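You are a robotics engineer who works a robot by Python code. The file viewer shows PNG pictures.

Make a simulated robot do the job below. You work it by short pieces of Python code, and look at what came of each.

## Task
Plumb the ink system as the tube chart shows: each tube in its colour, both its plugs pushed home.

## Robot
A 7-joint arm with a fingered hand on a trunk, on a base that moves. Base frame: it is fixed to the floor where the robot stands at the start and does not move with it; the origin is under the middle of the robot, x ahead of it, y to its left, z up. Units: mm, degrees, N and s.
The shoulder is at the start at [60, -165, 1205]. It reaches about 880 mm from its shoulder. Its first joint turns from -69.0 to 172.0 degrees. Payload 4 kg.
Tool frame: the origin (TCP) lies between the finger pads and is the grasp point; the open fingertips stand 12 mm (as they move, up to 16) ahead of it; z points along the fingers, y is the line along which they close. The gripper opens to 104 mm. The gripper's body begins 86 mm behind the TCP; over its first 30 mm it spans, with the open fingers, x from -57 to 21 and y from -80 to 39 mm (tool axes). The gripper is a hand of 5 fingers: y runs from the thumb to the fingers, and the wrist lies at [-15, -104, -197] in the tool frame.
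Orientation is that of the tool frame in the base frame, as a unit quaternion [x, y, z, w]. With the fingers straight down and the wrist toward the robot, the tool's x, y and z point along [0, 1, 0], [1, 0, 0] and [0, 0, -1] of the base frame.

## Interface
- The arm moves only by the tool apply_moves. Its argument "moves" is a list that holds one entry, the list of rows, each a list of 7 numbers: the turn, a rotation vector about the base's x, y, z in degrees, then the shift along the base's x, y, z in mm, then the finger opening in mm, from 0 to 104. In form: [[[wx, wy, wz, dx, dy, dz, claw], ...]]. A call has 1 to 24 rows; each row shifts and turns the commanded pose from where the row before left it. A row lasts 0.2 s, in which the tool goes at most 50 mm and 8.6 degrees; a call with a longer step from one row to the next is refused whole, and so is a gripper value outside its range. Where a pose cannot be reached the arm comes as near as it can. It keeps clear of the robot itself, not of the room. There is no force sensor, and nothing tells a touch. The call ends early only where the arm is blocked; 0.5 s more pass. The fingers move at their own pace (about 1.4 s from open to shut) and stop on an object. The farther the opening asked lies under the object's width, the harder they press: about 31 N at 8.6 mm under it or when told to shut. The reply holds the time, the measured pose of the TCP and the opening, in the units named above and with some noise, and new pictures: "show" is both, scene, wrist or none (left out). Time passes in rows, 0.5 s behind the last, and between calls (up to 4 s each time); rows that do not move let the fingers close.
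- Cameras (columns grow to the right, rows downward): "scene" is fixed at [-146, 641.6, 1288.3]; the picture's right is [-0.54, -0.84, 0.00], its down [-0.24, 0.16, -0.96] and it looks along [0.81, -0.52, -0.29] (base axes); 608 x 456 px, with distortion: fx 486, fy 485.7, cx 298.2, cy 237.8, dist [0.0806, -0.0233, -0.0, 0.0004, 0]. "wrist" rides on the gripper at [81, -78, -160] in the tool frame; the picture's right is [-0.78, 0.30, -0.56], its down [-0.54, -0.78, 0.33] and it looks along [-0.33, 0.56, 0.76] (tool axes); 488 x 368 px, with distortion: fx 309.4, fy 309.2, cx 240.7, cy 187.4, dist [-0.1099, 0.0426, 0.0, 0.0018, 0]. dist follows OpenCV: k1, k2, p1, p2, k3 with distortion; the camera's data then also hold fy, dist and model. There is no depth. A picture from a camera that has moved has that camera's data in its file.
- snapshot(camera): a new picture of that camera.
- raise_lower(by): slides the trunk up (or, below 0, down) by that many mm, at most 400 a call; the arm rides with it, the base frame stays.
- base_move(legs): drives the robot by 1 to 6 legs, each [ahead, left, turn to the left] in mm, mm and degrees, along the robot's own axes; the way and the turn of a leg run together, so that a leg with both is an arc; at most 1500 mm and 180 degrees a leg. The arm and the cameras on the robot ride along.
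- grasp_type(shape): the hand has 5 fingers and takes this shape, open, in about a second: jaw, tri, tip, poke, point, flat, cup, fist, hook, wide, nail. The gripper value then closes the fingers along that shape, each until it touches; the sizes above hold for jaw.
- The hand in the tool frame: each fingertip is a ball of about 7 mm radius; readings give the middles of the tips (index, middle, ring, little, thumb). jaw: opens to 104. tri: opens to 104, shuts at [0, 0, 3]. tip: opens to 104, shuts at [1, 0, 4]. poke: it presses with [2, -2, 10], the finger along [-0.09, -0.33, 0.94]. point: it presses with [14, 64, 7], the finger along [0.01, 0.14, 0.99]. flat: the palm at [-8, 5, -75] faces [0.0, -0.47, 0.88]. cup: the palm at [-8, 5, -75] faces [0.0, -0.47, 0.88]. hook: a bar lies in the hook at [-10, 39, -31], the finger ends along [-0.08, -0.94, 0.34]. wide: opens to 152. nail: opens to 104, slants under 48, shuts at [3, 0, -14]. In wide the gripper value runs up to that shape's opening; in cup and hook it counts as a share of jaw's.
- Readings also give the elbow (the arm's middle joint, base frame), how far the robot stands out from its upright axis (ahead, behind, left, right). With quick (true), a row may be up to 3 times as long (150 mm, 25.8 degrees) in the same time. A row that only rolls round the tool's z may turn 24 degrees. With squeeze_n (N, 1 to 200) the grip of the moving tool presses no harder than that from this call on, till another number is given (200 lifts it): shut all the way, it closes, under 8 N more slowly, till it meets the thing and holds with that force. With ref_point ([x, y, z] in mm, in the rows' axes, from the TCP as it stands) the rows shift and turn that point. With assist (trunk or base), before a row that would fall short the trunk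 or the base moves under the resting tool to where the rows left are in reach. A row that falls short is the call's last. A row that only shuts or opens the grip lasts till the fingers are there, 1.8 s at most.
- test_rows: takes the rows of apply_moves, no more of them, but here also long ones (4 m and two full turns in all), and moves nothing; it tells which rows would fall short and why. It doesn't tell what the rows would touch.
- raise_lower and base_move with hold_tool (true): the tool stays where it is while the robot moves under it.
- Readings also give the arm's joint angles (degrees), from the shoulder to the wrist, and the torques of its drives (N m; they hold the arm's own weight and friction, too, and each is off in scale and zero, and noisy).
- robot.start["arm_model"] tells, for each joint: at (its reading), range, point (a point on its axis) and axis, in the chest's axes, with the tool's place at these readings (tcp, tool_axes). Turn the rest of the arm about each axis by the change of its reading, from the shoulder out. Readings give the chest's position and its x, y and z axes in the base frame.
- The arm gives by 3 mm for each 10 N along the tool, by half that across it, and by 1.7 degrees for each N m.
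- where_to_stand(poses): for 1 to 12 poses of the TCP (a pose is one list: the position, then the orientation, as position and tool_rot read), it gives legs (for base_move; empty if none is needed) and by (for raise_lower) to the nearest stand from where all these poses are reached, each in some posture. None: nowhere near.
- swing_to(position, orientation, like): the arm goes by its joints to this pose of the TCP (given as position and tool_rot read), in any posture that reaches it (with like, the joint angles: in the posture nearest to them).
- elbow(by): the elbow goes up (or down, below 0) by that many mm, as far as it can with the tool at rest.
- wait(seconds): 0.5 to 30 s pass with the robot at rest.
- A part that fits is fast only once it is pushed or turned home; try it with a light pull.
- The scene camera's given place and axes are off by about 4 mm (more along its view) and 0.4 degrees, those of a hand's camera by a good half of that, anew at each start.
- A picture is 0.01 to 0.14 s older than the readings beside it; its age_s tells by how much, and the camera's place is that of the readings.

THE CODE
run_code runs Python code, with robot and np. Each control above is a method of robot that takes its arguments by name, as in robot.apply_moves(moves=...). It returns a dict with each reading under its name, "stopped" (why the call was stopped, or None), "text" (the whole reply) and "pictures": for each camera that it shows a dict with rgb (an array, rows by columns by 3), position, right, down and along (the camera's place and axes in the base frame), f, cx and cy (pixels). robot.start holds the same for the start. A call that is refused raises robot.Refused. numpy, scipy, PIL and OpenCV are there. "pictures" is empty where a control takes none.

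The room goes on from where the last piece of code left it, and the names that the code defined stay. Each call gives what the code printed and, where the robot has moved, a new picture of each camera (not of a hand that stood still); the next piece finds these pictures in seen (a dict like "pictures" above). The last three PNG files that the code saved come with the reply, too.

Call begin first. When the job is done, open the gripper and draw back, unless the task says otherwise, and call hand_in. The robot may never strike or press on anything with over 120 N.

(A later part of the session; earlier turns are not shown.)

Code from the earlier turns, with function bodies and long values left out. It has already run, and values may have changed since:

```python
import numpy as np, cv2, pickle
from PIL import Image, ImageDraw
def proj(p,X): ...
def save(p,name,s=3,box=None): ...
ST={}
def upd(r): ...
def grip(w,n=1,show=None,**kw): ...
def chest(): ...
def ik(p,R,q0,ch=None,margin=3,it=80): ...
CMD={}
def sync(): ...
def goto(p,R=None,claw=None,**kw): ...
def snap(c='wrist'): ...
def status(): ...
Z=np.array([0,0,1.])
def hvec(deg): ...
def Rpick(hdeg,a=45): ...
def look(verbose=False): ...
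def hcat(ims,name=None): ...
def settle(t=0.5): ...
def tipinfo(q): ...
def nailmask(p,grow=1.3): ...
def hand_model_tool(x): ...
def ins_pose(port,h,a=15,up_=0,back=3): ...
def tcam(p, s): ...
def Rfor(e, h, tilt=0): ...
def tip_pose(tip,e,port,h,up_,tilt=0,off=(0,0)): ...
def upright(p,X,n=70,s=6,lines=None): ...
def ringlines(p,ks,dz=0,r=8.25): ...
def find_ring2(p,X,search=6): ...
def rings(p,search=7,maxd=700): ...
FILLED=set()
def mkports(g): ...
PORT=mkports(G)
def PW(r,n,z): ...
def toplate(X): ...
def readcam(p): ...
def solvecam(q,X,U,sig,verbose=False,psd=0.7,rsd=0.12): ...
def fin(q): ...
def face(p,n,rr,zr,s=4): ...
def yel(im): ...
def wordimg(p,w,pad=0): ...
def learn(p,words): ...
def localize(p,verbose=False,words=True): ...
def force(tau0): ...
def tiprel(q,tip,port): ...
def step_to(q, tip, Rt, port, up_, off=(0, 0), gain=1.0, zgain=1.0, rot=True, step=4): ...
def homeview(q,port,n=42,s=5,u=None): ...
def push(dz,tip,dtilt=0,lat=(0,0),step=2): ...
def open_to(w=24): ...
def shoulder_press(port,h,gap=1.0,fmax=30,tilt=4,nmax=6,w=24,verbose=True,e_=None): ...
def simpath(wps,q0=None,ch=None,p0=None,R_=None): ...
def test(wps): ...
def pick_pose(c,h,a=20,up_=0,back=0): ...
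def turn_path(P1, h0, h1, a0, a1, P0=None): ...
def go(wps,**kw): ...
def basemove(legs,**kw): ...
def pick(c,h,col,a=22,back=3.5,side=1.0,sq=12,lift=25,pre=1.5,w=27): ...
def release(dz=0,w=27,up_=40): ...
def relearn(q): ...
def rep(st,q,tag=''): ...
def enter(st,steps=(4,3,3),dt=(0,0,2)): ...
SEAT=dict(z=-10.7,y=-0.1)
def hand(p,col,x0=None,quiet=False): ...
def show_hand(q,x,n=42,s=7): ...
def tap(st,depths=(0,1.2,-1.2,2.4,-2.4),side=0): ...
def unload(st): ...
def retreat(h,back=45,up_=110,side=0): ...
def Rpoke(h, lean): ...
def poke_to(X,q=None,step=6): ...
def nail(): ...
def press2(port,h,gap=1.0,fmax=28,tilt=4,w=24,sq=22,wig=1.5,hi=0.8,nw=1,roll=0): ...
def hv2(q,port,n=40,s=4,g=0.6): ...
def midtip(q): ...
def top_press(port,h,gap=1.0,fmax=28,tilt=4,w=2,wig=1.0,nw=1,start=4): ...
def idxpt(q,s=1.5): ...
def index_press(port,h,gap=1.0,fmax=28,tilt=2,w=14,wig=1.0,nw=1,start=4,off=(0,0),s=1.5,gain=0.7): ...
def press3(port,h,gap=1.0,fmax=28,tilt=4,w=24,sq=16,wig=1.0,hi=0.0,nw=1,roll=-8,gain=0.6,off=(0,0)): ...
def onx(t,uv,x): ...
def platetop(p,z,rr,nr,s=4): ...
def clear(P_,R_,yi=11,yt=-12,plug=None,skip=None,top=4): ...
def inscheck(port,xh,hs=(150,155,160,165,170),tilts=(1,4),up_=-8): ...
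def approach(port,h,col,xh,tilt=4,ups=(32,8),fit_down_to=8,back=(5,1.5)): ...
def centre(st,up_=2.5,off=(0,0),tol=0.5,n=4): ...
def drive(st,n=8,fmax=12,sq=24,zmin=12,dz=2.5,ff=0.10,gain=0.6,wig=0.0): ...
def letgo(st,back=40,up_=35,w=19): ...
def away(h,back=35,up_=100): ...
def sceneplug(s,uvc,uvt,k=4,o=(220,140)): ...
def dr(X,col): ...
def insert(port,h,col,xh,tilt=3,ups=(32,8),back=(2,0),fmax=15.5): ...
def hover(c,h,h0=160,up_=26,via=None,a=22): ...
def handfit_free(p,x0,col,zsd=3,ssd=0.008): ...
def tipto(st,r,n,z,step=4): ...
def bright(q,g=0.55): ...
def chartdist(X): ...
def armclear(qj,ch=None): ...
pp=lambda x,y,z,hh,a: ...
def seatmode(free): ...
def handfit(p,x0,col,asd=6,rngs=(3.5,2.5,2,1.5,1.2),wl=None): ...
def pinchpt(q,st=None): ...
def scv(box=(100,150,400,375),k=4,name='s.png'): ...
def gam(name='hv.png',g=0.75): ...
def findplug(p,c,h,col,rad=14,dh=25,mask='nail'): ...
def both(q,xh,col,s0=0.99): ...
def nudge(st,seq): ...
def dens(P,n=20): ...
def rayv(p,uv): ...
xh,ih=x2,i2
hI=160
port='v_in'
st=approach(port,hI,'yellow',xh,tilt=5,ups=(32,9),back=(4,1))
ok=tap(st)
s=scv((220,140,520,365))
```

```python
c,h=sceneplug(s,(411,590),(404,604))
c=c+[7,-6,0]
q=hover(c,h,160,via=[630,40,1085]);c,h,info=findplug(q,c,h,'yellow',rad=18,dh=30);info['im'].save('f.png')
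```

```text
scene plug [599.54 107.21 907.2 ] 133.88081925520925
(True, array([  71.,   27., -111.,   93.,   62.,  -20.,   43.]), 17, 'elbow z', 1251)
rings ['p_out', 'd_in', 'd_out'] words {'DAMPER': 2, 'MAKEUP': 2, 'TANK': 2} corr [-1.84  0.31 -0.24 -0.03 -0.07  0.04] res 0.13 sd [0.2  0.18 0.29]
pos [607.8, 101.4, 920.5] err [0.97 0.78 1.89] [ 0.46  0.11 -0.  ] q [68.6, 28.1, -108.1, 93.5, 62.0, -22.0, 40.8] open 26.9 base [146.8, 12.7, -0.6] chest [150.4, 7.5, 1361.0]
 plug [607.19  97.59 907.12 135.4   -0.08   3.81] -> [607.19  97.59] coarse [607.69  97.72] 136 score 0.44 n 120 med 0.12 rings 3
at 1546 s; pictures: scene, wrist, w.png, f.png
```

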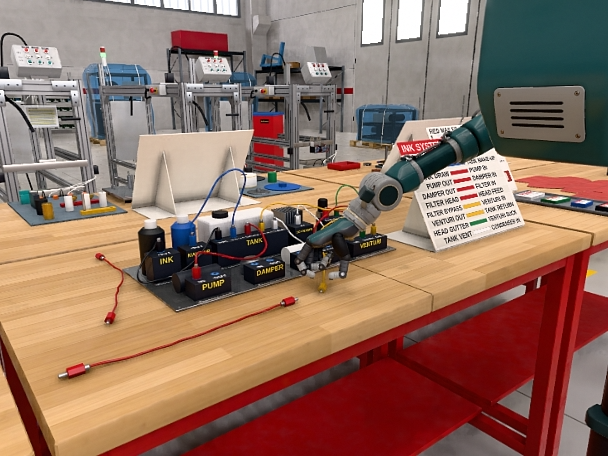

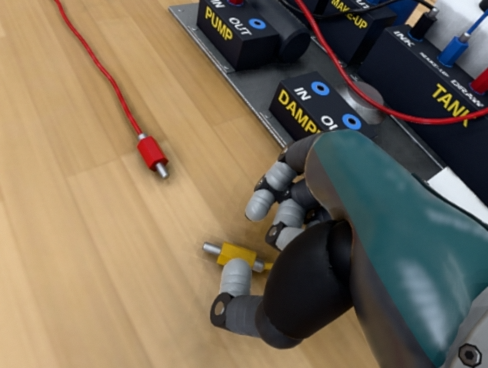

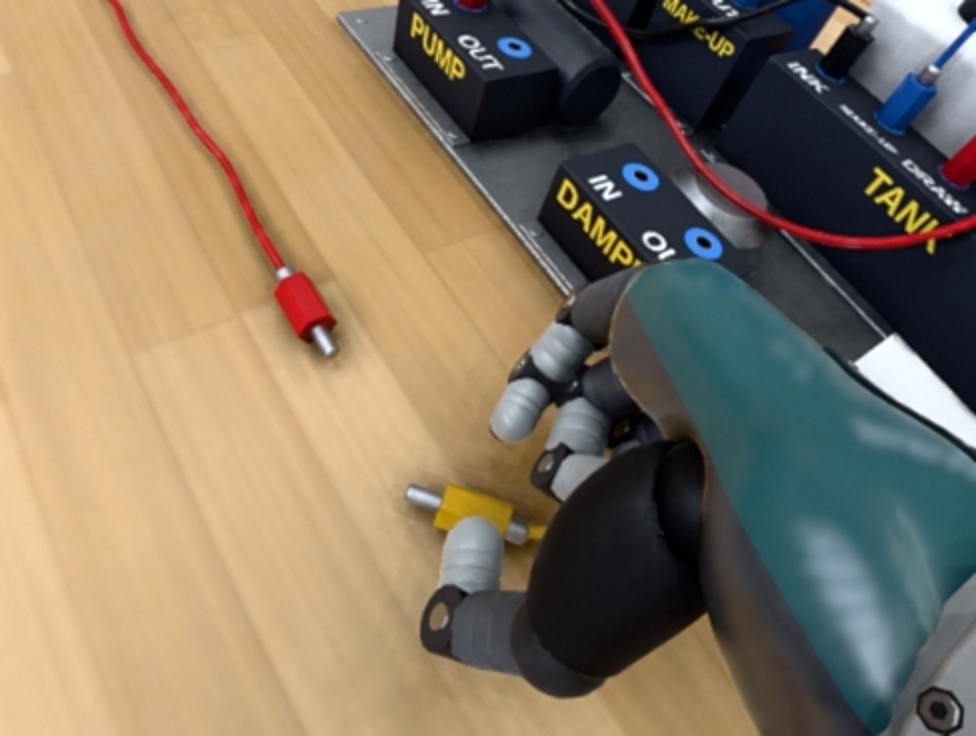

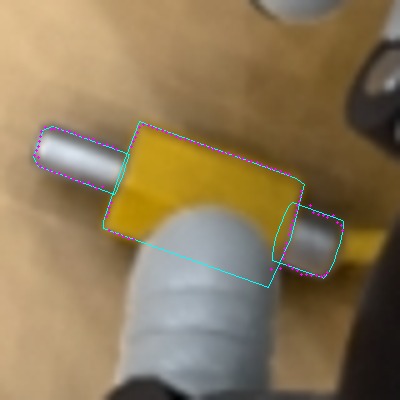

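```python
xh,ih,h=pick(c,h,'yellow',a=22,pre=1.0)
o=both(look(),xh,'yellow')
inscheck('f_byp',xh,hs=(165,175,185,195,205,215),tilts=(5,))
for hh in (185,195,205):
    P_,R_=tip_pose(ih['tip'],ih['e'],'f_byp',hh,-8,5);r=simpath([(np.array([650,0,1060.]),Rpick(hh,0)),(P_,R_)]);print(hh,r,armclear(r[1]))
```

```text
plug [607.23  97.56 907.18 134.61  -2.07   3.95] -> [607.23  97.56] coarse [607.51  98.19] 138 score 0.43 n 120 med 0.10 rings 3
 plug [607.15  97.71 907.15 135.    -0.     1.82] -> [607.15  97.71] coarse [607.23  97.56] 135 score 0.65 n 158 med 0.09 rings 2
 down: e [-1.04 -0.76 -0.97] F [-0.35 -0.31  1.86]
 down: e [-1.24 -0.65 -0.67] F [-1.82 -0.93  5.52]
 shut: open 13.0 idx [  3.6  13.2 -14.7] thb [  2.6 -12.7 -15.4] dist 25.9
 lifted: open 11.1 idx [  4.5  13.3 -13.4] thb [  2.8 -12.5 -15.1] dist 25.9
 hand: c [ 6.34 -0.55 -9.28] ang [23.33 -6.66  1.3 ] s 1.008 tip [27.16 -3.19 -0.31] near [ -0.16 -10.59] ymid 0.4 n 116 med 0.10 cost 14
 hand: c [ 6.13 -0.45 -9.22] ang [26.07 -5.38  2.  ] s 1.016 tip [26.7  -2.61  0.85] near [ -0.16 -10.6 ] ymid 0.4 n 114 med 0.09 cost 15
 hand: c [ 6.12 -0.45 -9.22] ang [26.13 -5.39  1.93] s 1.016 tip [26.69 -2.61  0.87] near [ -0.15 -10.6 ] ymid 0.4 n 113 med 0.08 cost 15
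165 5 cam [ 353. -180.  952.] [(-1.6, 'iPIP', 'f_head'), (1.6, 'iDIP', 'f_head'), (7.8, 'itip', 'fcyl'), (8.2, 'mPIP', 'f_head')]
175 5 cam [ 384. -175.  952.] [(2.3, 'iDIP', 'f_head'), (4.6, 'iPIP', 'f_head'), (9.0, 'itip', 'fcyl'), (9.1, 'mPIP', 'f_head')]
185 5 cam [ 414. -165.  952.] [(4.5, 'iDIP', 'f_head'), (9.7, 'ttip', 'fcyl'), (10.3, 'itip', 'fcyl'), (10.8, 'ptop', 'fcyl')]
195 5 cam [ 441. -149.  952.] [(7.7, 'iDIP', 'f_head'), (8.1, 'ttip', 'fcyl'), (9.7, 'tmid', 'fcyl'), (10.8, 'ptop', 'fcyl')]
205 5 cam [ 466. -130.  952.] [(6.6, 'ttip', 'fcyl'), (6.7, 'tmid', 'fcyl'), (10.9, 'ptop', 'fcyl'), (11.5, 'iDIP', 'f_head')]
215 5 cam [ 486. -106.  952.] [(4.3, 'tmid', 'fcyl'), (5.3, 'ttip', 'fcyl'), (11.0, 'ptop', 'fcyl'), (11.5, 'tmid', 'FILTER')]
185 (True, array([ 40.,  39., -72.,  88.,  21.,  -2., -35.]), 30, 'elbow z', 1153) {'fore': 148, 'wrist': 140, 'hand': 147, 'elbow': array([ 387., -357., 1153.]), 'w': array([ 602., -142., 1051.]), 'q': array([ 40.,  39., -72.,  88.,  21.,  -2., -35.])}
195 (True, array([  35.,   36.,  -59.,   82.,  119.,  -19., -142.]), 30, 'elbow z', 1132) {'fore': 114, 'wrist': 106, 'hand': 113, 'elbow': array([ 377., -343., 1133.]), 'w': array([ 631., -166., 1053.]), 'q': array([  35.,   36.,  -59.,   82.,  119.,  -19., -142.])}
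205 (True, array([  38.,   35.,  -60.,   75.,  130.,  -32., -155.]), 17, 'elbow z', 1141) {'fore': 85, 'wrist': 77, 'hand': 84, 'elbow': array([ 390., -338., 1139.]), 'w': array([ 656., -184., 1048.]), 'q': array([  38.,   35.,  -60.,   75.,  130.,  -32., -155.])}
at 1553 s; pictures: scene, wrist, pick.png
```

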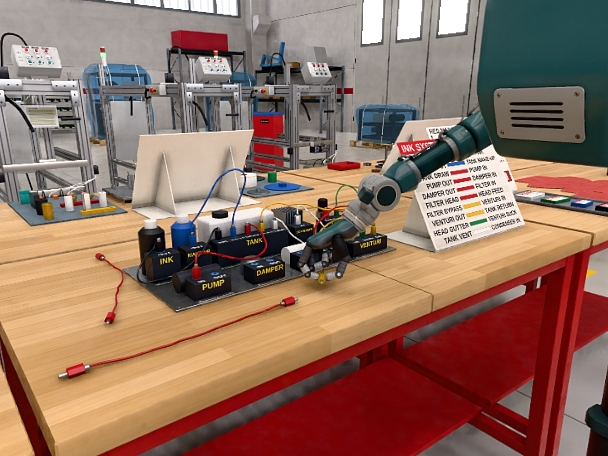

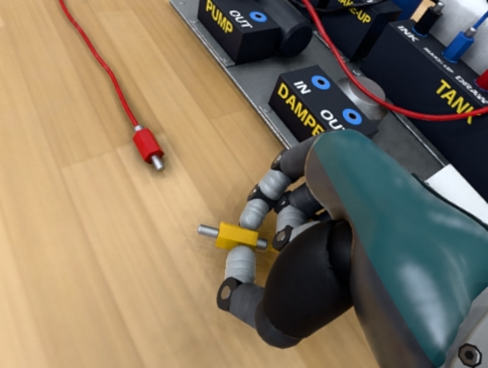

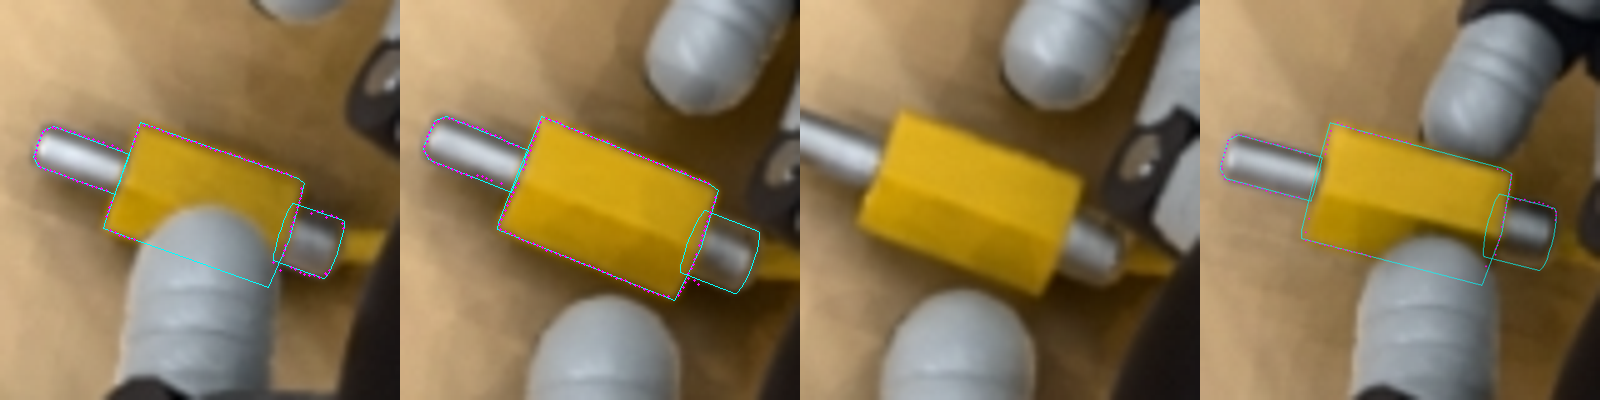

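```python
grip(0,2,squeeze_n=18)
xh,ih=hand(look(),'yellow',xh)
c_,C_=chest();port='f_byp'
for dy in (0,80,160,240):
  for hI in (188,196):
    ch=(c_+[0,dy,0],C_)
    Pa=PORT[port]+hvec(hI)*50;Pa[2]=1030
    P_,R_=tip_pose(ih['tip'],ih['e'],port,hI,-8,5)
    Pm=np.array([600,60,1060.]);qq,ok=ik(CMD['p'],CMD['R'],np.array(ST['joint angles']),ch)
    w=[(Pm,Rpick(150,20)),(Pm+[30,-40,20],Rpick(160,-40)),(Pa,Rfor(ih['e'],hI,8)),(P_,R_)]
    r=simpath(w,qq,ch);print(dy,hI,r,{k:v for k,v in armclear(r[1],ch).items() if k in('fore','wrist')})
```

```text
hand: c [ 6.67 -0.24 -9.62] ang [19.85 -2.4   3.12] s 0.998 tip [27.9  -1.18 -1.95] near [ -0.09 -10.84] ymid -0.5 n 121 med 0.09 cost 13
0 188 (True, array([ 44.,  40., -77.,  87., -74.,  -1.,  57.]), 16, 'elbow z', 1165) {'fore': 140, 'wrist': 132}
0 196 (True, array([ 39.,  38., -67.,  83., -50.,  14.,  26.]), 16, 'elbow z', 1148) {'fore': 119, 'wrist': 111}
80 188 (True, array([ 33.,  45., -60.,  86., -46.,  12.,  22.]), 12, 'elbow z', 1153) {'fore': 145, 'wrist': 137}
80 196 (True, array([ 40.,  46., -68.,  81., -27.,  22.,   6.]), 12, 'elbow z', 1174) {'fore': 121, 'wrist': 113}
160 188 (True, array([ 36.,  53., -65.,  81., -16.,  21.,  -2.]), 12, 'elbow z', 1188) {'fore': 143, 'wrist': 135}
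160 196 (True, array([ 53.,  54., -89.,  75.,   5.,  31., -17.]), 12, 'elbow z', 1229) {'fore': 116, 'wrist': 108}
240 188 (True, array([  75.,   55., -128.,   73.,   49.,   41.,  -43.]), 11, 'elbow z', 1291) {'fore': 144, 'wrist': 136}
240 196 (True, array([  76.,   52., -131.,   66.,   41.,   50.,  -35.]), 3, 'elbow z', 1291) {'fore': 120, 'wrist': 112}
at 1553 s; pictures: scene, wrist
```

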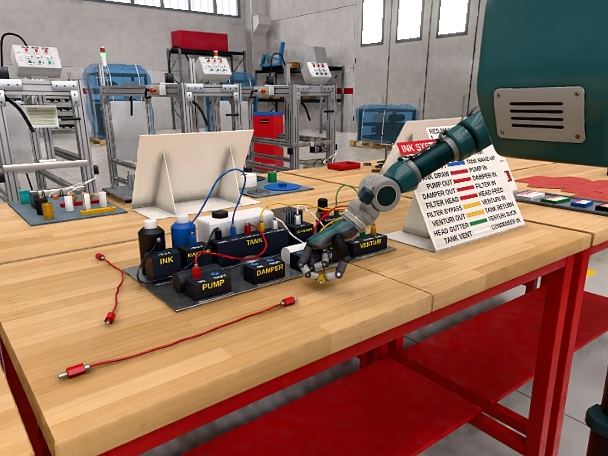

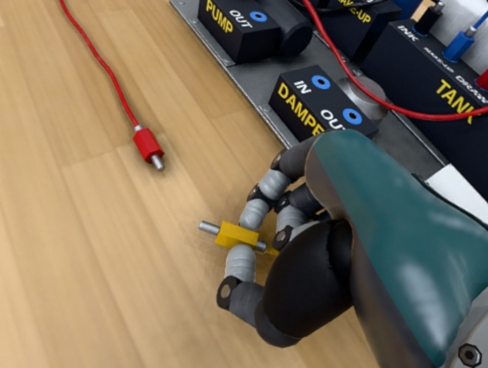

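```python
go([(np.array([605,70,1020.]),Rpick(150,20))],step=20)
basemove([[0,140,0]],hold_tool=True)
hI=194
Pa=PORT[port]+hvec(hI)*60;Pa[2]=1005
w=[(np.array([605,30,1040.]),Rpick(165,-20)),(np.array([615,-10,1020.]),Rfor(ih['e'],185,10)),(Pa,Rfor(ih['e'],hI,8))]
r=simpath(w);print(r,armclear(r[1]))
go(w,step=15,astep=5);settle(0.5);status();print(armclear(ST['joint angles']))
q=look(True);x2,i2=hand(q,'yellow',xh);save(q,'w.png',2);s=scv((220,140,520,365))
```

```text
pos [606.0, 68.9, 1022.7] err [0. 0. 0.] [0. 0. 0.] q [80.0, 53.6, -103.6, 102.6, 113.9, -39.2, -23.7] open 10.5 base [147.9, 149.8, -0.7] chest [151.5, 144.1, 1357.9]
(True, array([ 33.,  66., -63., 100., -28.,  20.,  13.]), 18, 'elbow z', 1231) {'fore': 180, 'wrist': 172, 'hand': 173, 'elbow': array([ 296., -324., 1232.]), 'w': array([ 552., -178., 1106.]), 'q': array([ 33.,  66., -63., 100., -28.,  20.,  13.])}
pos [691.1, -28.6, 1005.5] err [1.4  0.38 0.5 ] [ 0.3   0.24 -0.11] q [30.2, 64.8, -59.1, 100.4, -32.9, 20.1, 17.4] open 10.2 base [147.9, 149.7, -0.7] chest [150.5, 143.8, 1358.3]
{'fore': 183, 'wrist': 175, 'hand': 178, 'elbow': array([ 293., -321., 1224.]), 'w': array([ 552., -172., 1107.]), 'q': array([ 30.,  65., -59., 100., -33.,  20.,  17.])}
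rings ['p_out', 'd_in', 'd_out', 'f_in', 'f_byp'] words {'COND': 3, 'VENTURI': 1, 'FILTER': 4} corr [ 0.45 -0.51 -0.33 -0.02 -0.14 -0.04] res 0.15 sd [0.14 0.08 0.08]
 hand: c [  6.32   0.25 -10.02] ang [15.33 -3.25 -0.91] s 0.998 tip [28.07 -1.03 -4.06] near [  0.43 -10.85] ymid 0.4 n 67 med 0.14 cost 19
at 1565 s; pictures: scene, wrist, w.png, s.png
```

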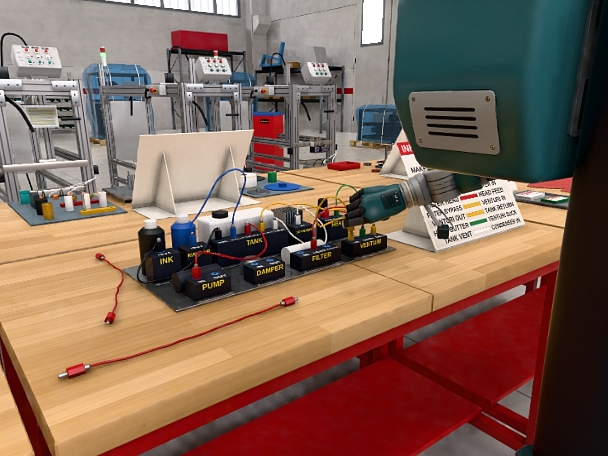

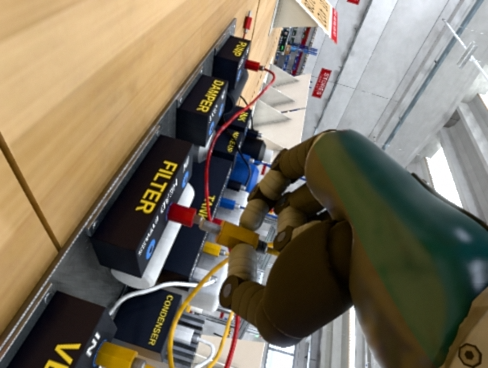

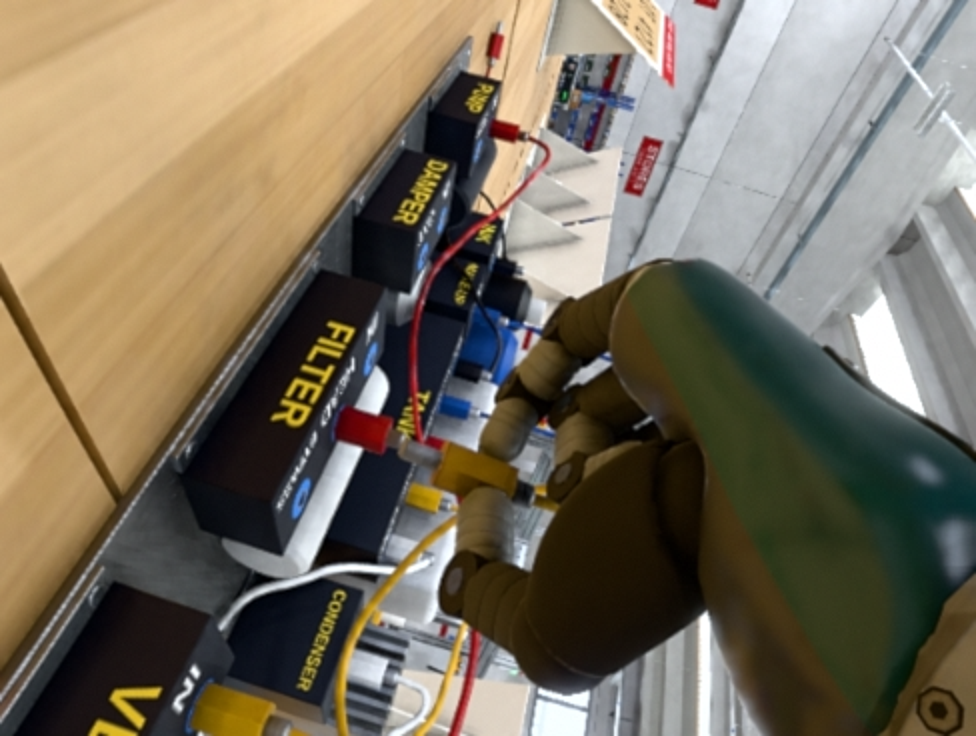

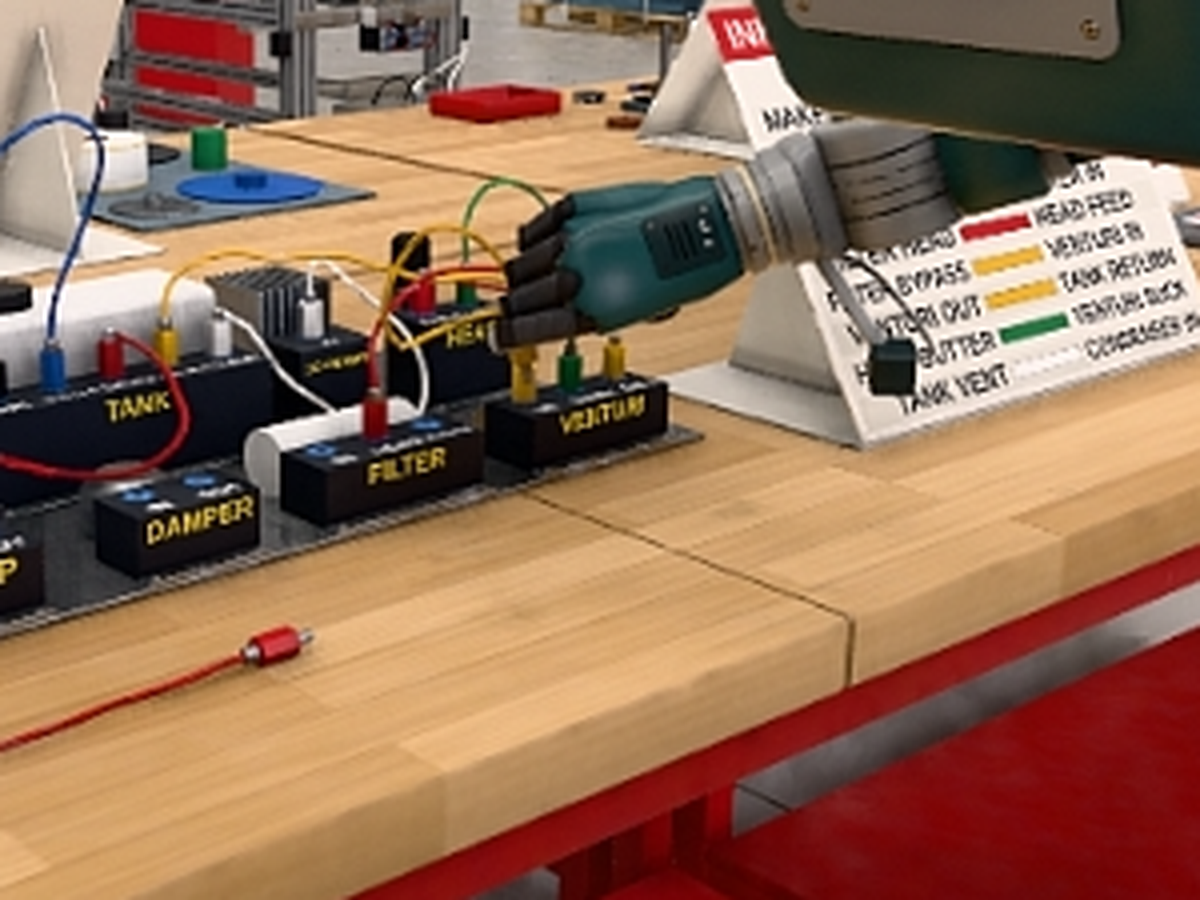

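```python
xh=(np.array(xh)+np.array(x2))/2
st=approach(port,hI,'yellow',xh,tilt=5,ups=(30,9),back=(4,1));save(st['q'],'w.png',2);s=scv((220,140,520,365))
```

```text
hand: c [ 6.18 -0.34 -9.84] ang [13.17 -3.37  4.97] s 0.968 tip [27.48 -1.63 -4.86] near [ -0.16 -10.51] ymid 0.4 n 96 med 0.06 cost 8
 up 30 tip [-0.55 -7.01 31.16] lean r,n [-2.1  9. ] nr 4 nw 5 corr [-0.01 -0.23  1.14] cam [ 438.49 -155.16  978.31]
 hand: c [  6.43  -0.39 -10.15] ang [ 8.28 -5.37  3.04] s 0.959 tip [27.84 -2.42 -7.03] near [ -0.09 -10.6 ] ymid 0.2 n 84 med 0.06 cost 10
 up 9 tip [ 1.84 -2.63  9.67] lean r,n [-3.7  9.5] nr 0 nw 6 corr [ 0.7   0.8  -0.66] cam [ 438.95 -149.25  944.42]
 clear [(5.3, 'iDIP', 'f_head'), (7.5, 'ttip', 'fcyl'), (8.4, 'cam', 'table'), (9.2, 'tmid', 'fcyl')]
at 1569 s; pictures: scene, wrist, app.png, w.png, s.png
```

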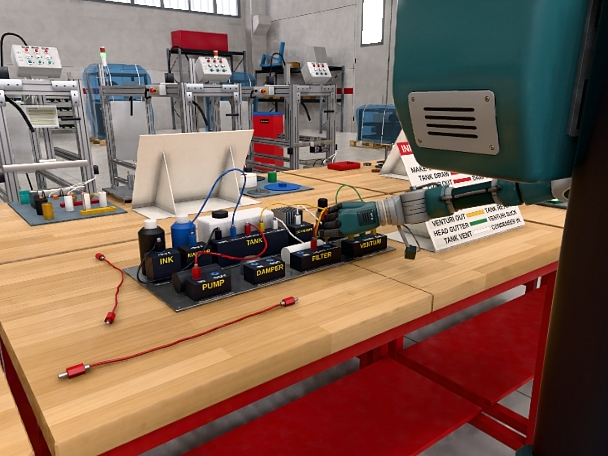

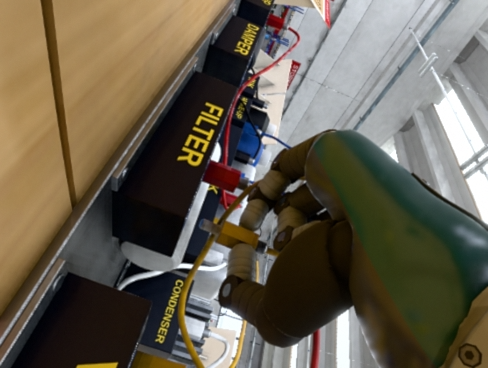

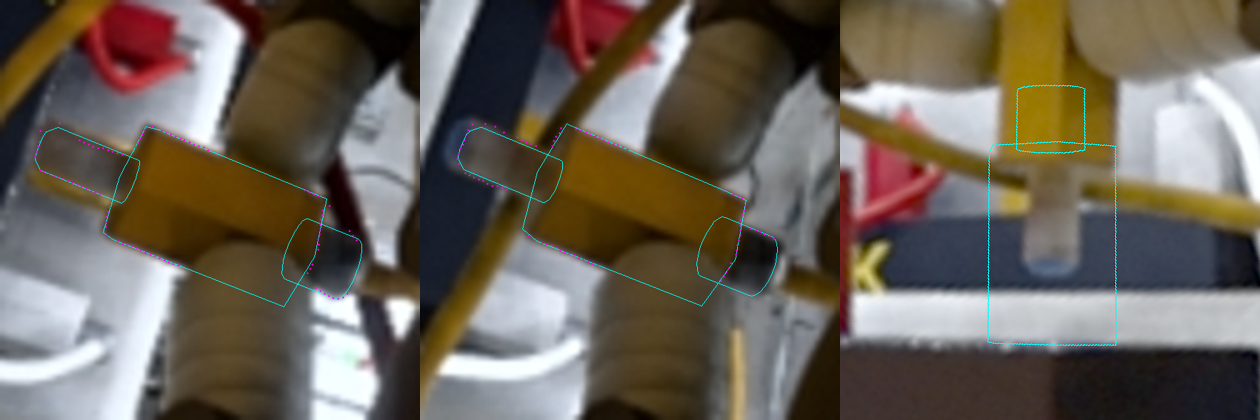

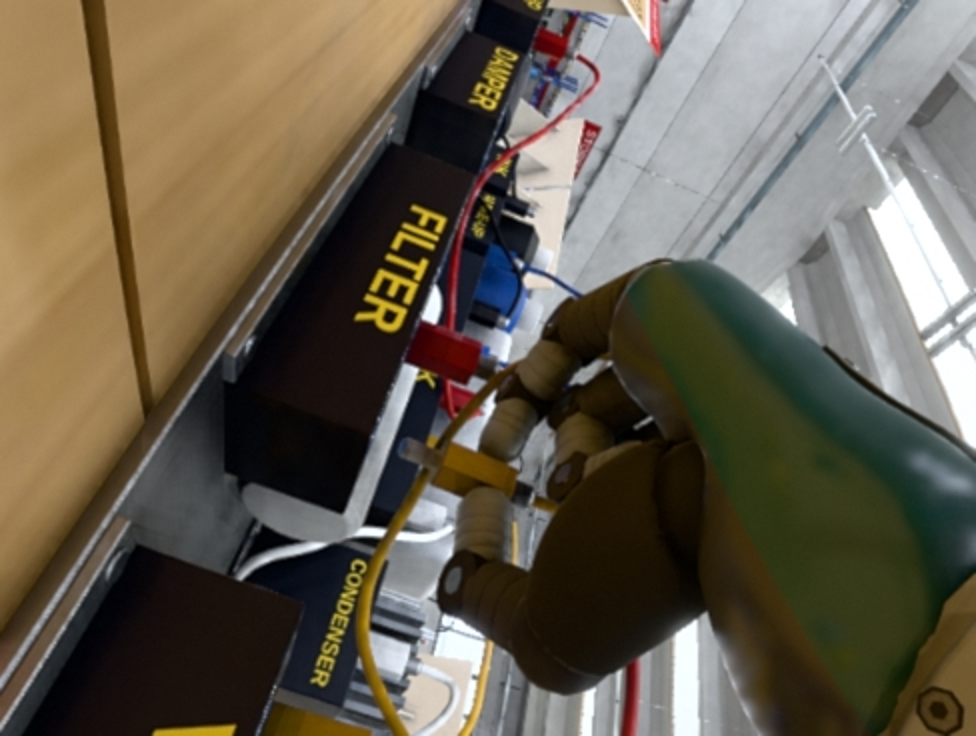

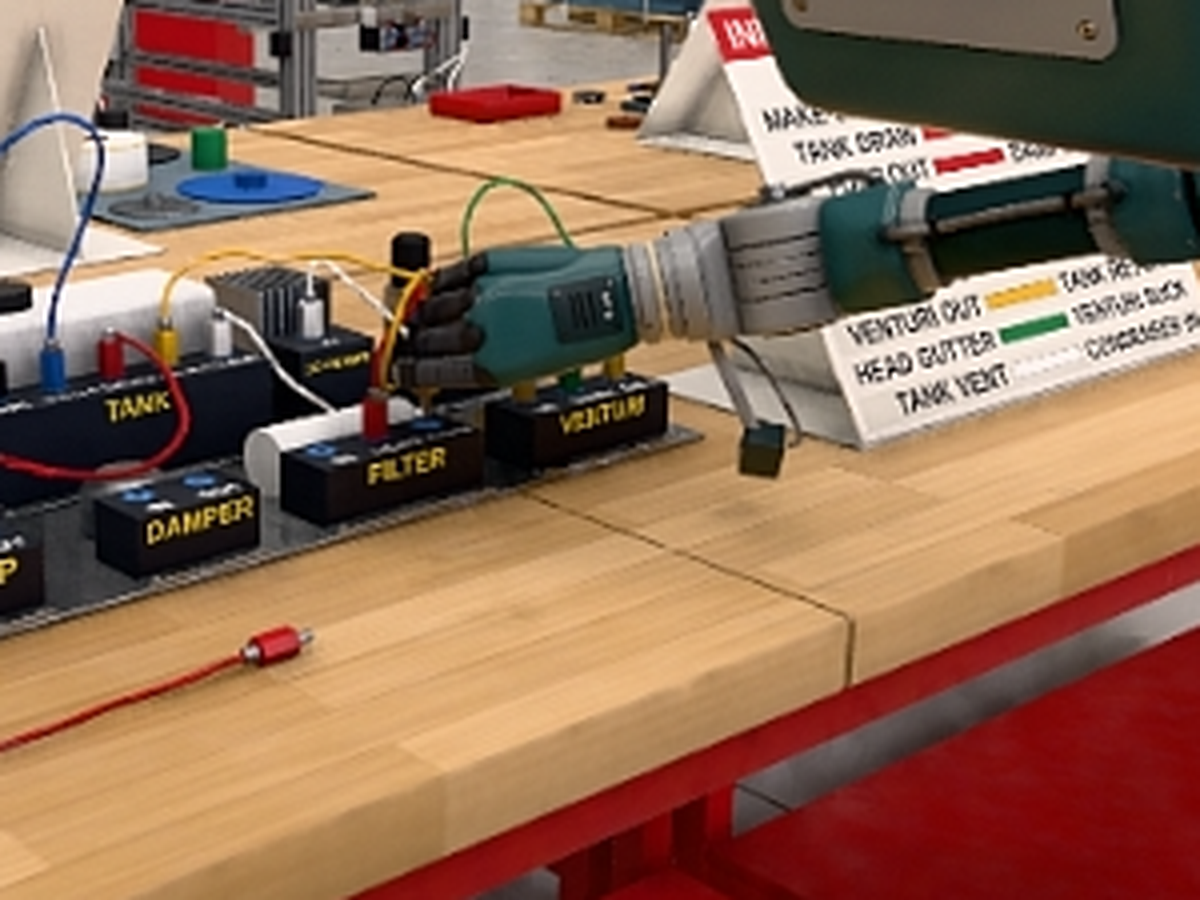

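```python
q=look();SEAT.update(ssd=0.006,s0=0.995)
ims=[]
for a0 in (10,15,20):
    x0=np.array([6.5,-0.2,-9.8,a0,-2.5,3,1]);x,info=handfit(q,list(x0),'yellow');print(a0,x,info['tip'],info['n'],round(info['med'],2),round(info['cost']),'rel',tiprel(q,info['tip'],port));ims.append(info['ims'][0].resize((480,480)))
seatmode(False);hcat(ims,'f.png')
```

```text
10 [  6.66  -0.49 -10.32   4.18  -7.11   3.66   0.96] [28.25 -3.19 -8.75] 91 0.09 15 rel [ 2.87 -4.25  9.77]
15 [ 5.34 -0.11 -9.67 23.37  2.54  4.71  0.99] [25.99  0.89 -0.74] 80 0.08 17 rel [-2.45  3.34  9.62]
20 [ 5.34 -0.11 -9.67 23.39  2.54  4.72  0.99] [25.99  0.89 -0.74] 80 0.08 16 rel [-2.45  3.34  9.62]
at 1569 s; pictures: f.png
```

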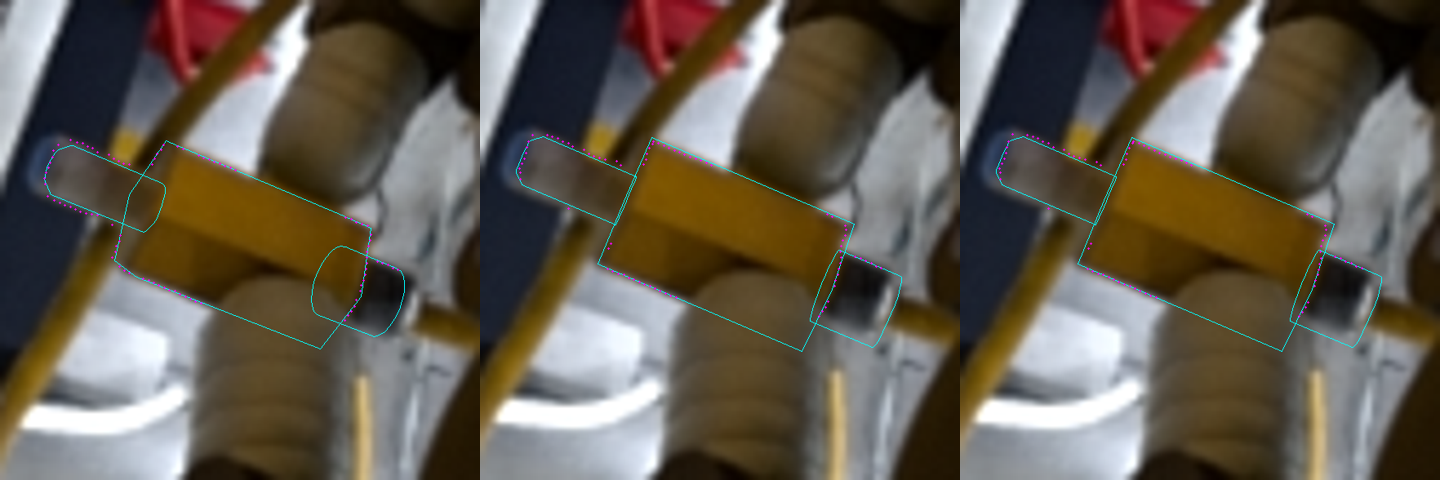

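```python
ok=tap(st,depths=(0,-1.3,1.3,-2.6,2.6,-3.9));print(ok)
```

```text
centre tip [ 0.26 -0.46  3.66] F [-0. -0. -0.] nw 7 nr 0 cam z 938.3 dist 23.9
  centre tip [-0.15 -0.31  1.92] F [-0. -0. -0.] nw 7 nr 0 cam z 936.7 dist 24.6
  tap 0.0 tip [-0.31  0.03 -0.32] F [-1.07 -0.23  6.89] nw 7 nr 0 cam z 934.0 dist 22.7
  centre tip [ 0.17 -0.41  2.81] F [-0. -0. -0.] nw 7 nr 0 cam z 937.6 dist 22.7
  centre tip [ 0.97 -1.71  1.98] F [-0. -0. -0.] nw 6 nr 0 cam z 936.8 dist 22.7
  centre tip [ 1.02 -1.7   2.03] F [-0. -0. -0.] nw 5 nr 0 cam z 936.8 dist 22.7
  centre tip [ 0.66 -0.59  2.32] F [-0. -0. -0.] nw 5 nr 0 cam z 937.2 dist 22.7
  tap -1.3 tip [ 0.51  0.45 -0.02] F [-1.26 -1.    5.36] nw 8 nr 0 cam z 934.4 dist 22.3
  centre tip [-0.04  0.37  1.65] F [-0. -0. -0.] nw 6 nr 0 cam z 936.4 dist 23.5
  centre tip [-0.13  1.04  2.92] F [-0. -0. -0.] nw 6 nr 0 cam z 937.7 dist 23.5
  centre tip [-0.13  1.01  2.82] F [-0. -0. -0.] nw 6 nr 0 cam z 937.6 dist 23.5
  centre tip [0.31 1.23 2.03] F [-0. -0. -0.] nw 6 nr 0 cam z 936.8 dist 23.5
  tap 1.3 tip [-0.55  0.73 -0.34] F [-0.35  0.09  4.86] nw 5 nr 0 cam z 934.2 dist 22.9
  centre tip [ 1.42 -2.23  2.61] F [-0. -0. -0.] nw 5 nr 0 cam z 937.3 dist 23.6
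  tap -2.6 tip [ 0.69 -1.73 -0.73] F [-1.32  0.19  6.42] nw 5 nr 0 cam z 933.6 dist 22.4
  centre tip [-0.98  2.29  1.78] F [-0. -0. -0.] nw 6 nr 0 cam z 936.6 dist 23.5
  centre tip [-1.12  2.25  1.79] F [-0. -0. -0.] nw 6 nr 0 cam z 936.6 dist 23.5
  tap 2.6 tip [-1.79  1.97 -1.25] F [-0.51  0.03  1.75] nw 5 nr 0 cam z 933.4 dist 23.5
     more tip [-1.54  1.49 -1.58] F [ 0.46 -0.17  5.12] nw 4 nr 0 cam z 933.0 dist 24.1
  centre tip [ 1.78 -1.97  2.06] F [-0. -0. -0.] nw 5 nr 0 cam z 936.7 dist 24.8
  centre tip [ 2.83 -3.45  2.28] F [-0. -0. -0.] nw 4 nr 0 cam z 937.0 dist 24.1
  centre tip [ 1.91 -3.5   1.43] F [-0. -0. -0.] nw 4 nr 0 cam z 936.2 dist 24.1
  tap -3.9 tip [ 2.09 -3.19 -2.28] F [ 0.43 -0.24  0.81] nw 4 nr 0 cam z 932.5 dist 24.1
True
at 1600 s; pictures: scene, wrist, ent.png
```

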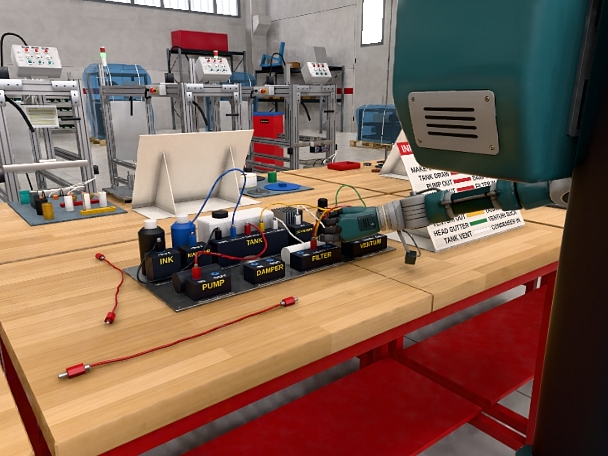

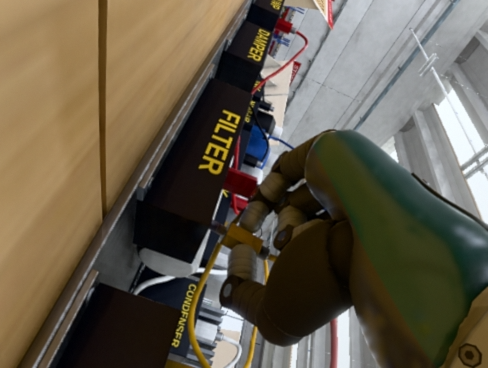

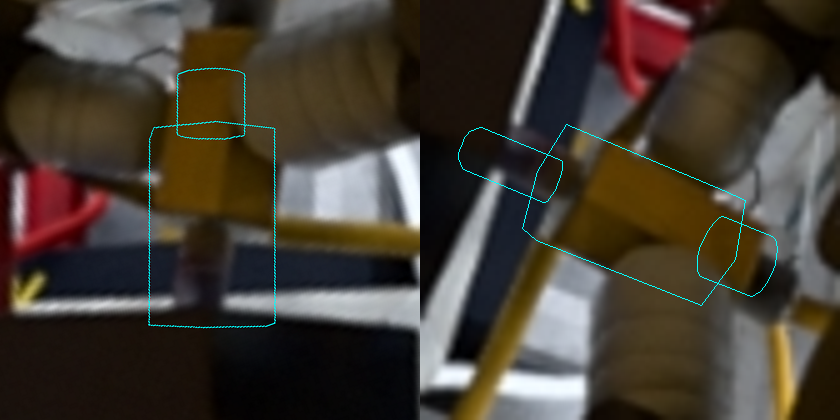

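```python
goto(CMD['p']+Z*28-hvec(hI)*(-6),step=6);settle(0.5);q=look();print(tipinfo(q))
SEAT.update(ssd=0.006,s0=0.995,zsd=1.5)
ims=[];res=[]
for a0,c0_,y0 in ((5,3,0),(15,3,2),(25,3,4),(-5,3,-3)):
    x0=np.array([c0_,-0.2,-10.5,a0,y0,3,1]);x,info=handfit(q,list(x0),'yellow',asd=12);print(a0,x,info['tip'],info['n'],round(info['med'],2),round(info['cost']));ims.append(info['ims'][0].resize((440,440)));res.append((x,info))
seatmode(False);hcat(ims,'f.png');save(q,'w.png',2)
```

```text
open 7.9 idx [  3.5  12.1 -12.9] thb [  1.6 -11.9 -13.8] dist 24.1
5 [  3.94  -1.41 -10.81  17.97   7.46   4.07   1.  ] [25.31  1.54 -3.88] 99 0.09 18
15 [  3.94  -1.41 -10.81  17.98   7.46   4.07   1.  ] [25.31  1.54 -3.88] 99 0.09 18
25 [ 3.27 -0.2  -8.55 19.16  7.8   5.99  0.99] [24.35  2.86 -1.23] 94 0.08 21
-5 [  3.87  -1.38 -10.56  17.46   7.63   8.61   1.  ] [25.24  1.62 -3.83] 95 0.12 25
at 1602 s; pictures: scene, wrist, f.png, w.png
```

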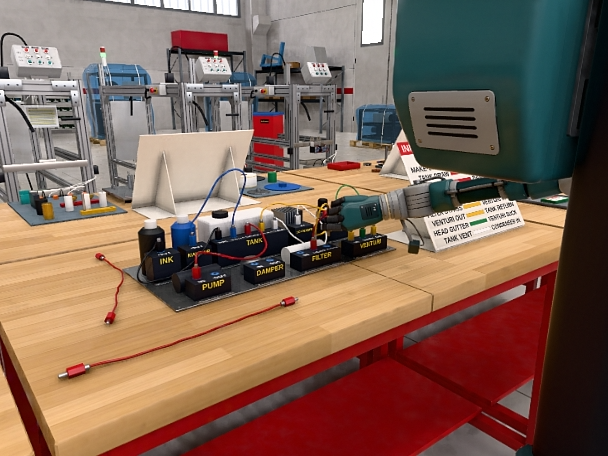

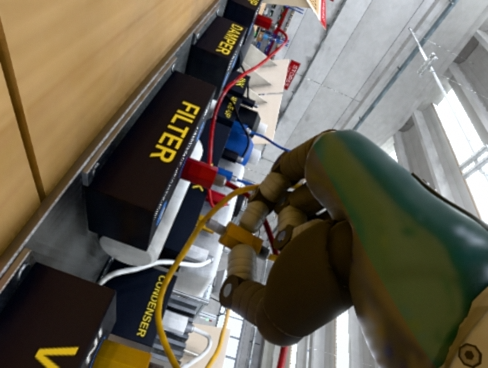

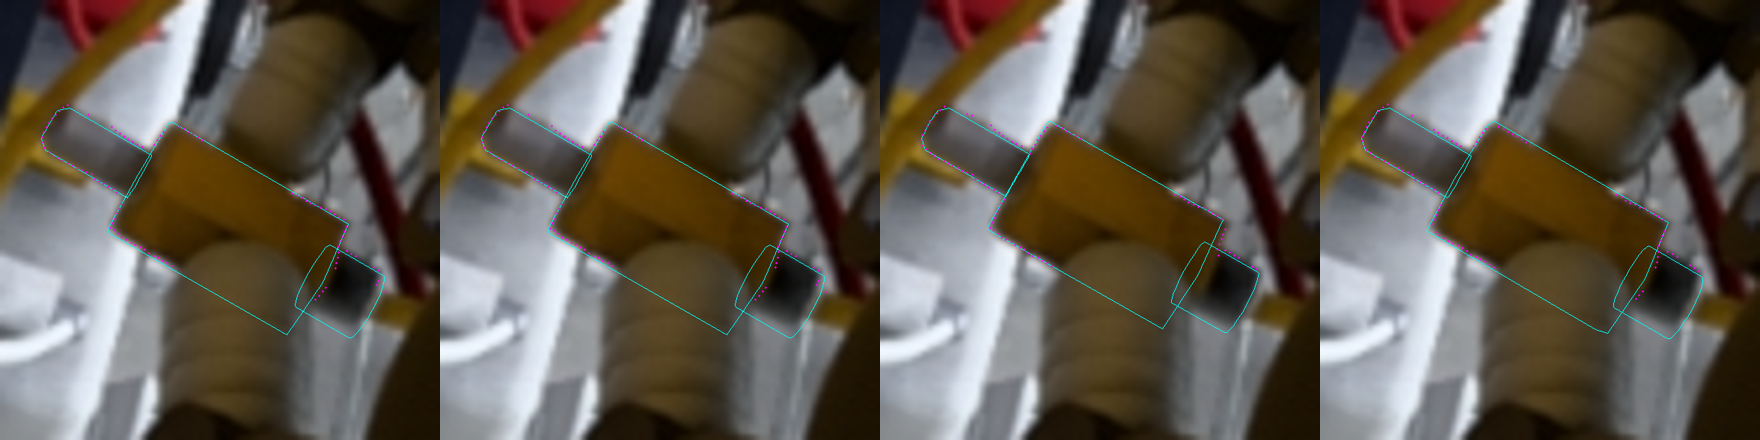

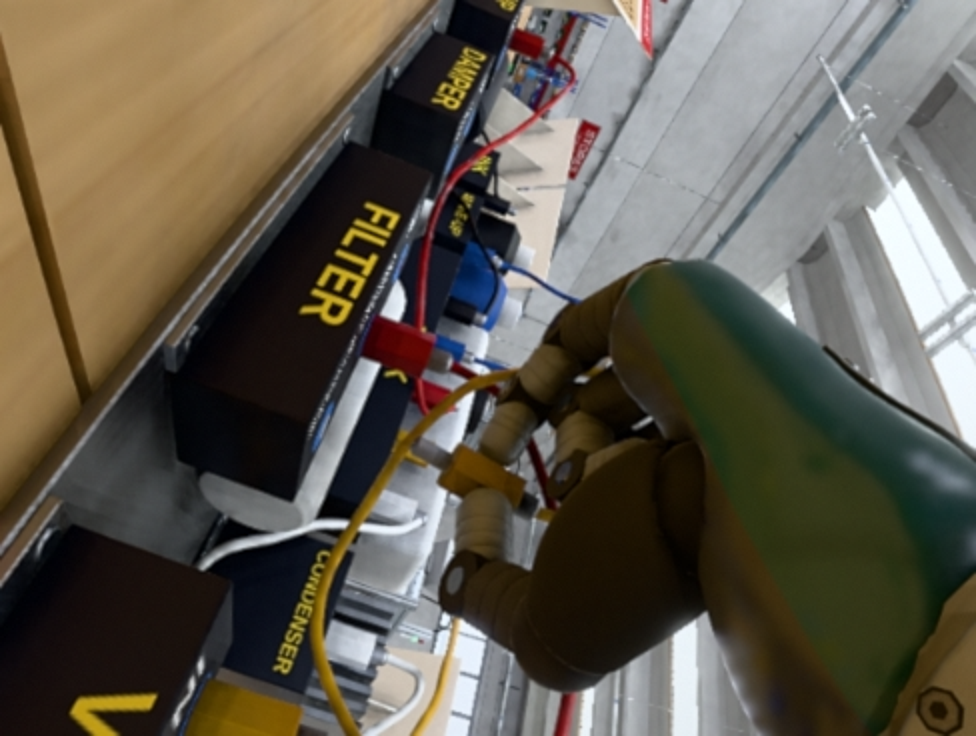

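```python
def scz(X,n=22,k=16,lines=(),avg=3):
    ss=[snap('scene') for _ in range(avg)];s=ss[0];im=np.mean([x['rgb'].astype(float) for x in ss],0)
    u=proj(s,X)[0];x0,y0=int(u[0])-n,int(u[1])-n
    I=Image.fromarray((255*(im/255)**0.7).astype('u1')).crop((x0,y0,x0+2*n,y0+2*n)).resize((2*n*k,2*n*k),Image.BICUBIC)
    from PIL import ImageDraw
    d=ImageDraw.Draw(I)
    for P_,col in lines:
        U=(proj(s,np.array(P_))-[x0,y0]+0.5)*k
        d.line([tuple(v) for v in U],fill=col,width=1)
        for v in U: d.ellipse([v[0]-2,v[1]-2,v[0]+2,v[1]+2],outline=col)
    return I,s
x,info=res[0];W=lambda v:q['TP']+q['TR']@v
L=[([W(info['c']),W(info['tip'])],(255,0,0))]+[([PORT[k],PORT[k]+Z*22.2],(0,255,0)) for k in ('f_byp','f_head','v_in','f_in')]
I,s=scz(PORT['f_byp']+Z*20,lines=L);I.save('s.png');print(tiprel(q,info['tip'],port))
```

```text
[-1.03 -6.43 26.3 ]
at 1602 s; pictures: s.png
```

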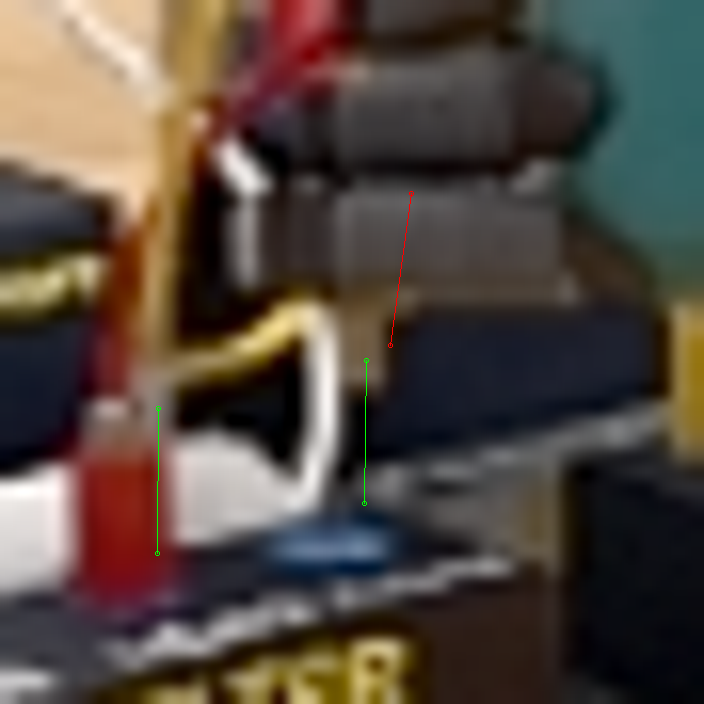

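```python
xh=res[0][0].copy();grip(0,2,squeeze_n=24)
inscheck(port,xh,hs=(194,200),tilts=(2,4))
st=approach(port,197,'yellow',xh,tilt=3,ups=(24,6),back=(3,0),fit_down_to=99);st['sq']=24;q=st['q']
W=lambda v:q['TP']+q['TR']@v;c_,e_,u_=hand_model_tool(xh)
off=np.zeros(3)
def scz2(q,port,xh,sh=(-2.0,2.8),n=18,k=16):
    c_,e_,u_=hand_model_tool(xh);s=snap('scene');D=np.linalg.norm(PORT[port]-s['position'])/s['f']
    o=(np.array(s['right'])*sh[0]+np.array(s['down'])*sh[1])*D
    W=lambda v:q['TP']+q['TR']@v+o
    return scz(PORT[port]+Z*12+o,n,k,[([W(c_),W(c_+e_*22.6)],(255,0,0)),([PORT[port]+o,PORT[port]+o-Z*3],(0,255,0))])[0]
hcat([scz2(q,port,xh),hv2(q,port,36,8),show_hand(q,xh,36,8)],'f.png')
```

```text
194 2 cam [ 442. -149.  944.] [(6.9, 'iDIP', 'f_head'), (7.6, 'iDIP', 'FILTER'), (7.6, 'itip', 'FILTER'), (8.9, 'mPIP', 'f_head')]
194 4 cam [ 442. -149.  950.] [(6.3, 'iDIP', 'f_head'), (7.7, 'itip', 'FILTER'), (8.0, 'iDIP', 'FILTER'), (8.1, 'mPIP', 'f_head')]
200 2 cam [ 457. -138.  944.] [(7.6, 'iDIP', 'FILTER'), (7.6, 'itip', 'FILTER'), (8.1, 'ttip', 'fcyl'), (9.6, 'iDIP', 'f_head')]
200 4 cam [ 457. -137.  950.] [(7.5, 'ttip', 'fcyl'), (7.7, 'itip', 'FILTER'), (8.0, 'iDIP', 'FILTER'), (8.9, 'iDIP', 'f_head')]
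 up 24 tip [-0.56 -2.68 24.19] lean r,n [-0.3  2.8] nr 4 nw 4 corr [ 0.67 -0.73  1.17] cam [ 448.43 -146.79  978.24]
 up 6 tip [-0.08  0.3   5.45] lean r,n [-0.2  3. ] nr 1 nw 6 corr [-1.68 -0.48 -0.59] cam [ 450.28 -142.74  959.77]
 clear [(8.1, 'iDIP', 'f_head'), (9.5, 'ttip', 'fcyl'), (9.8, 'itip', 'FILTER'), (10.0, 'iDIP', 'FILTER')]
at 1606 s; pictures: scene, wrist, app.png, f.png
```

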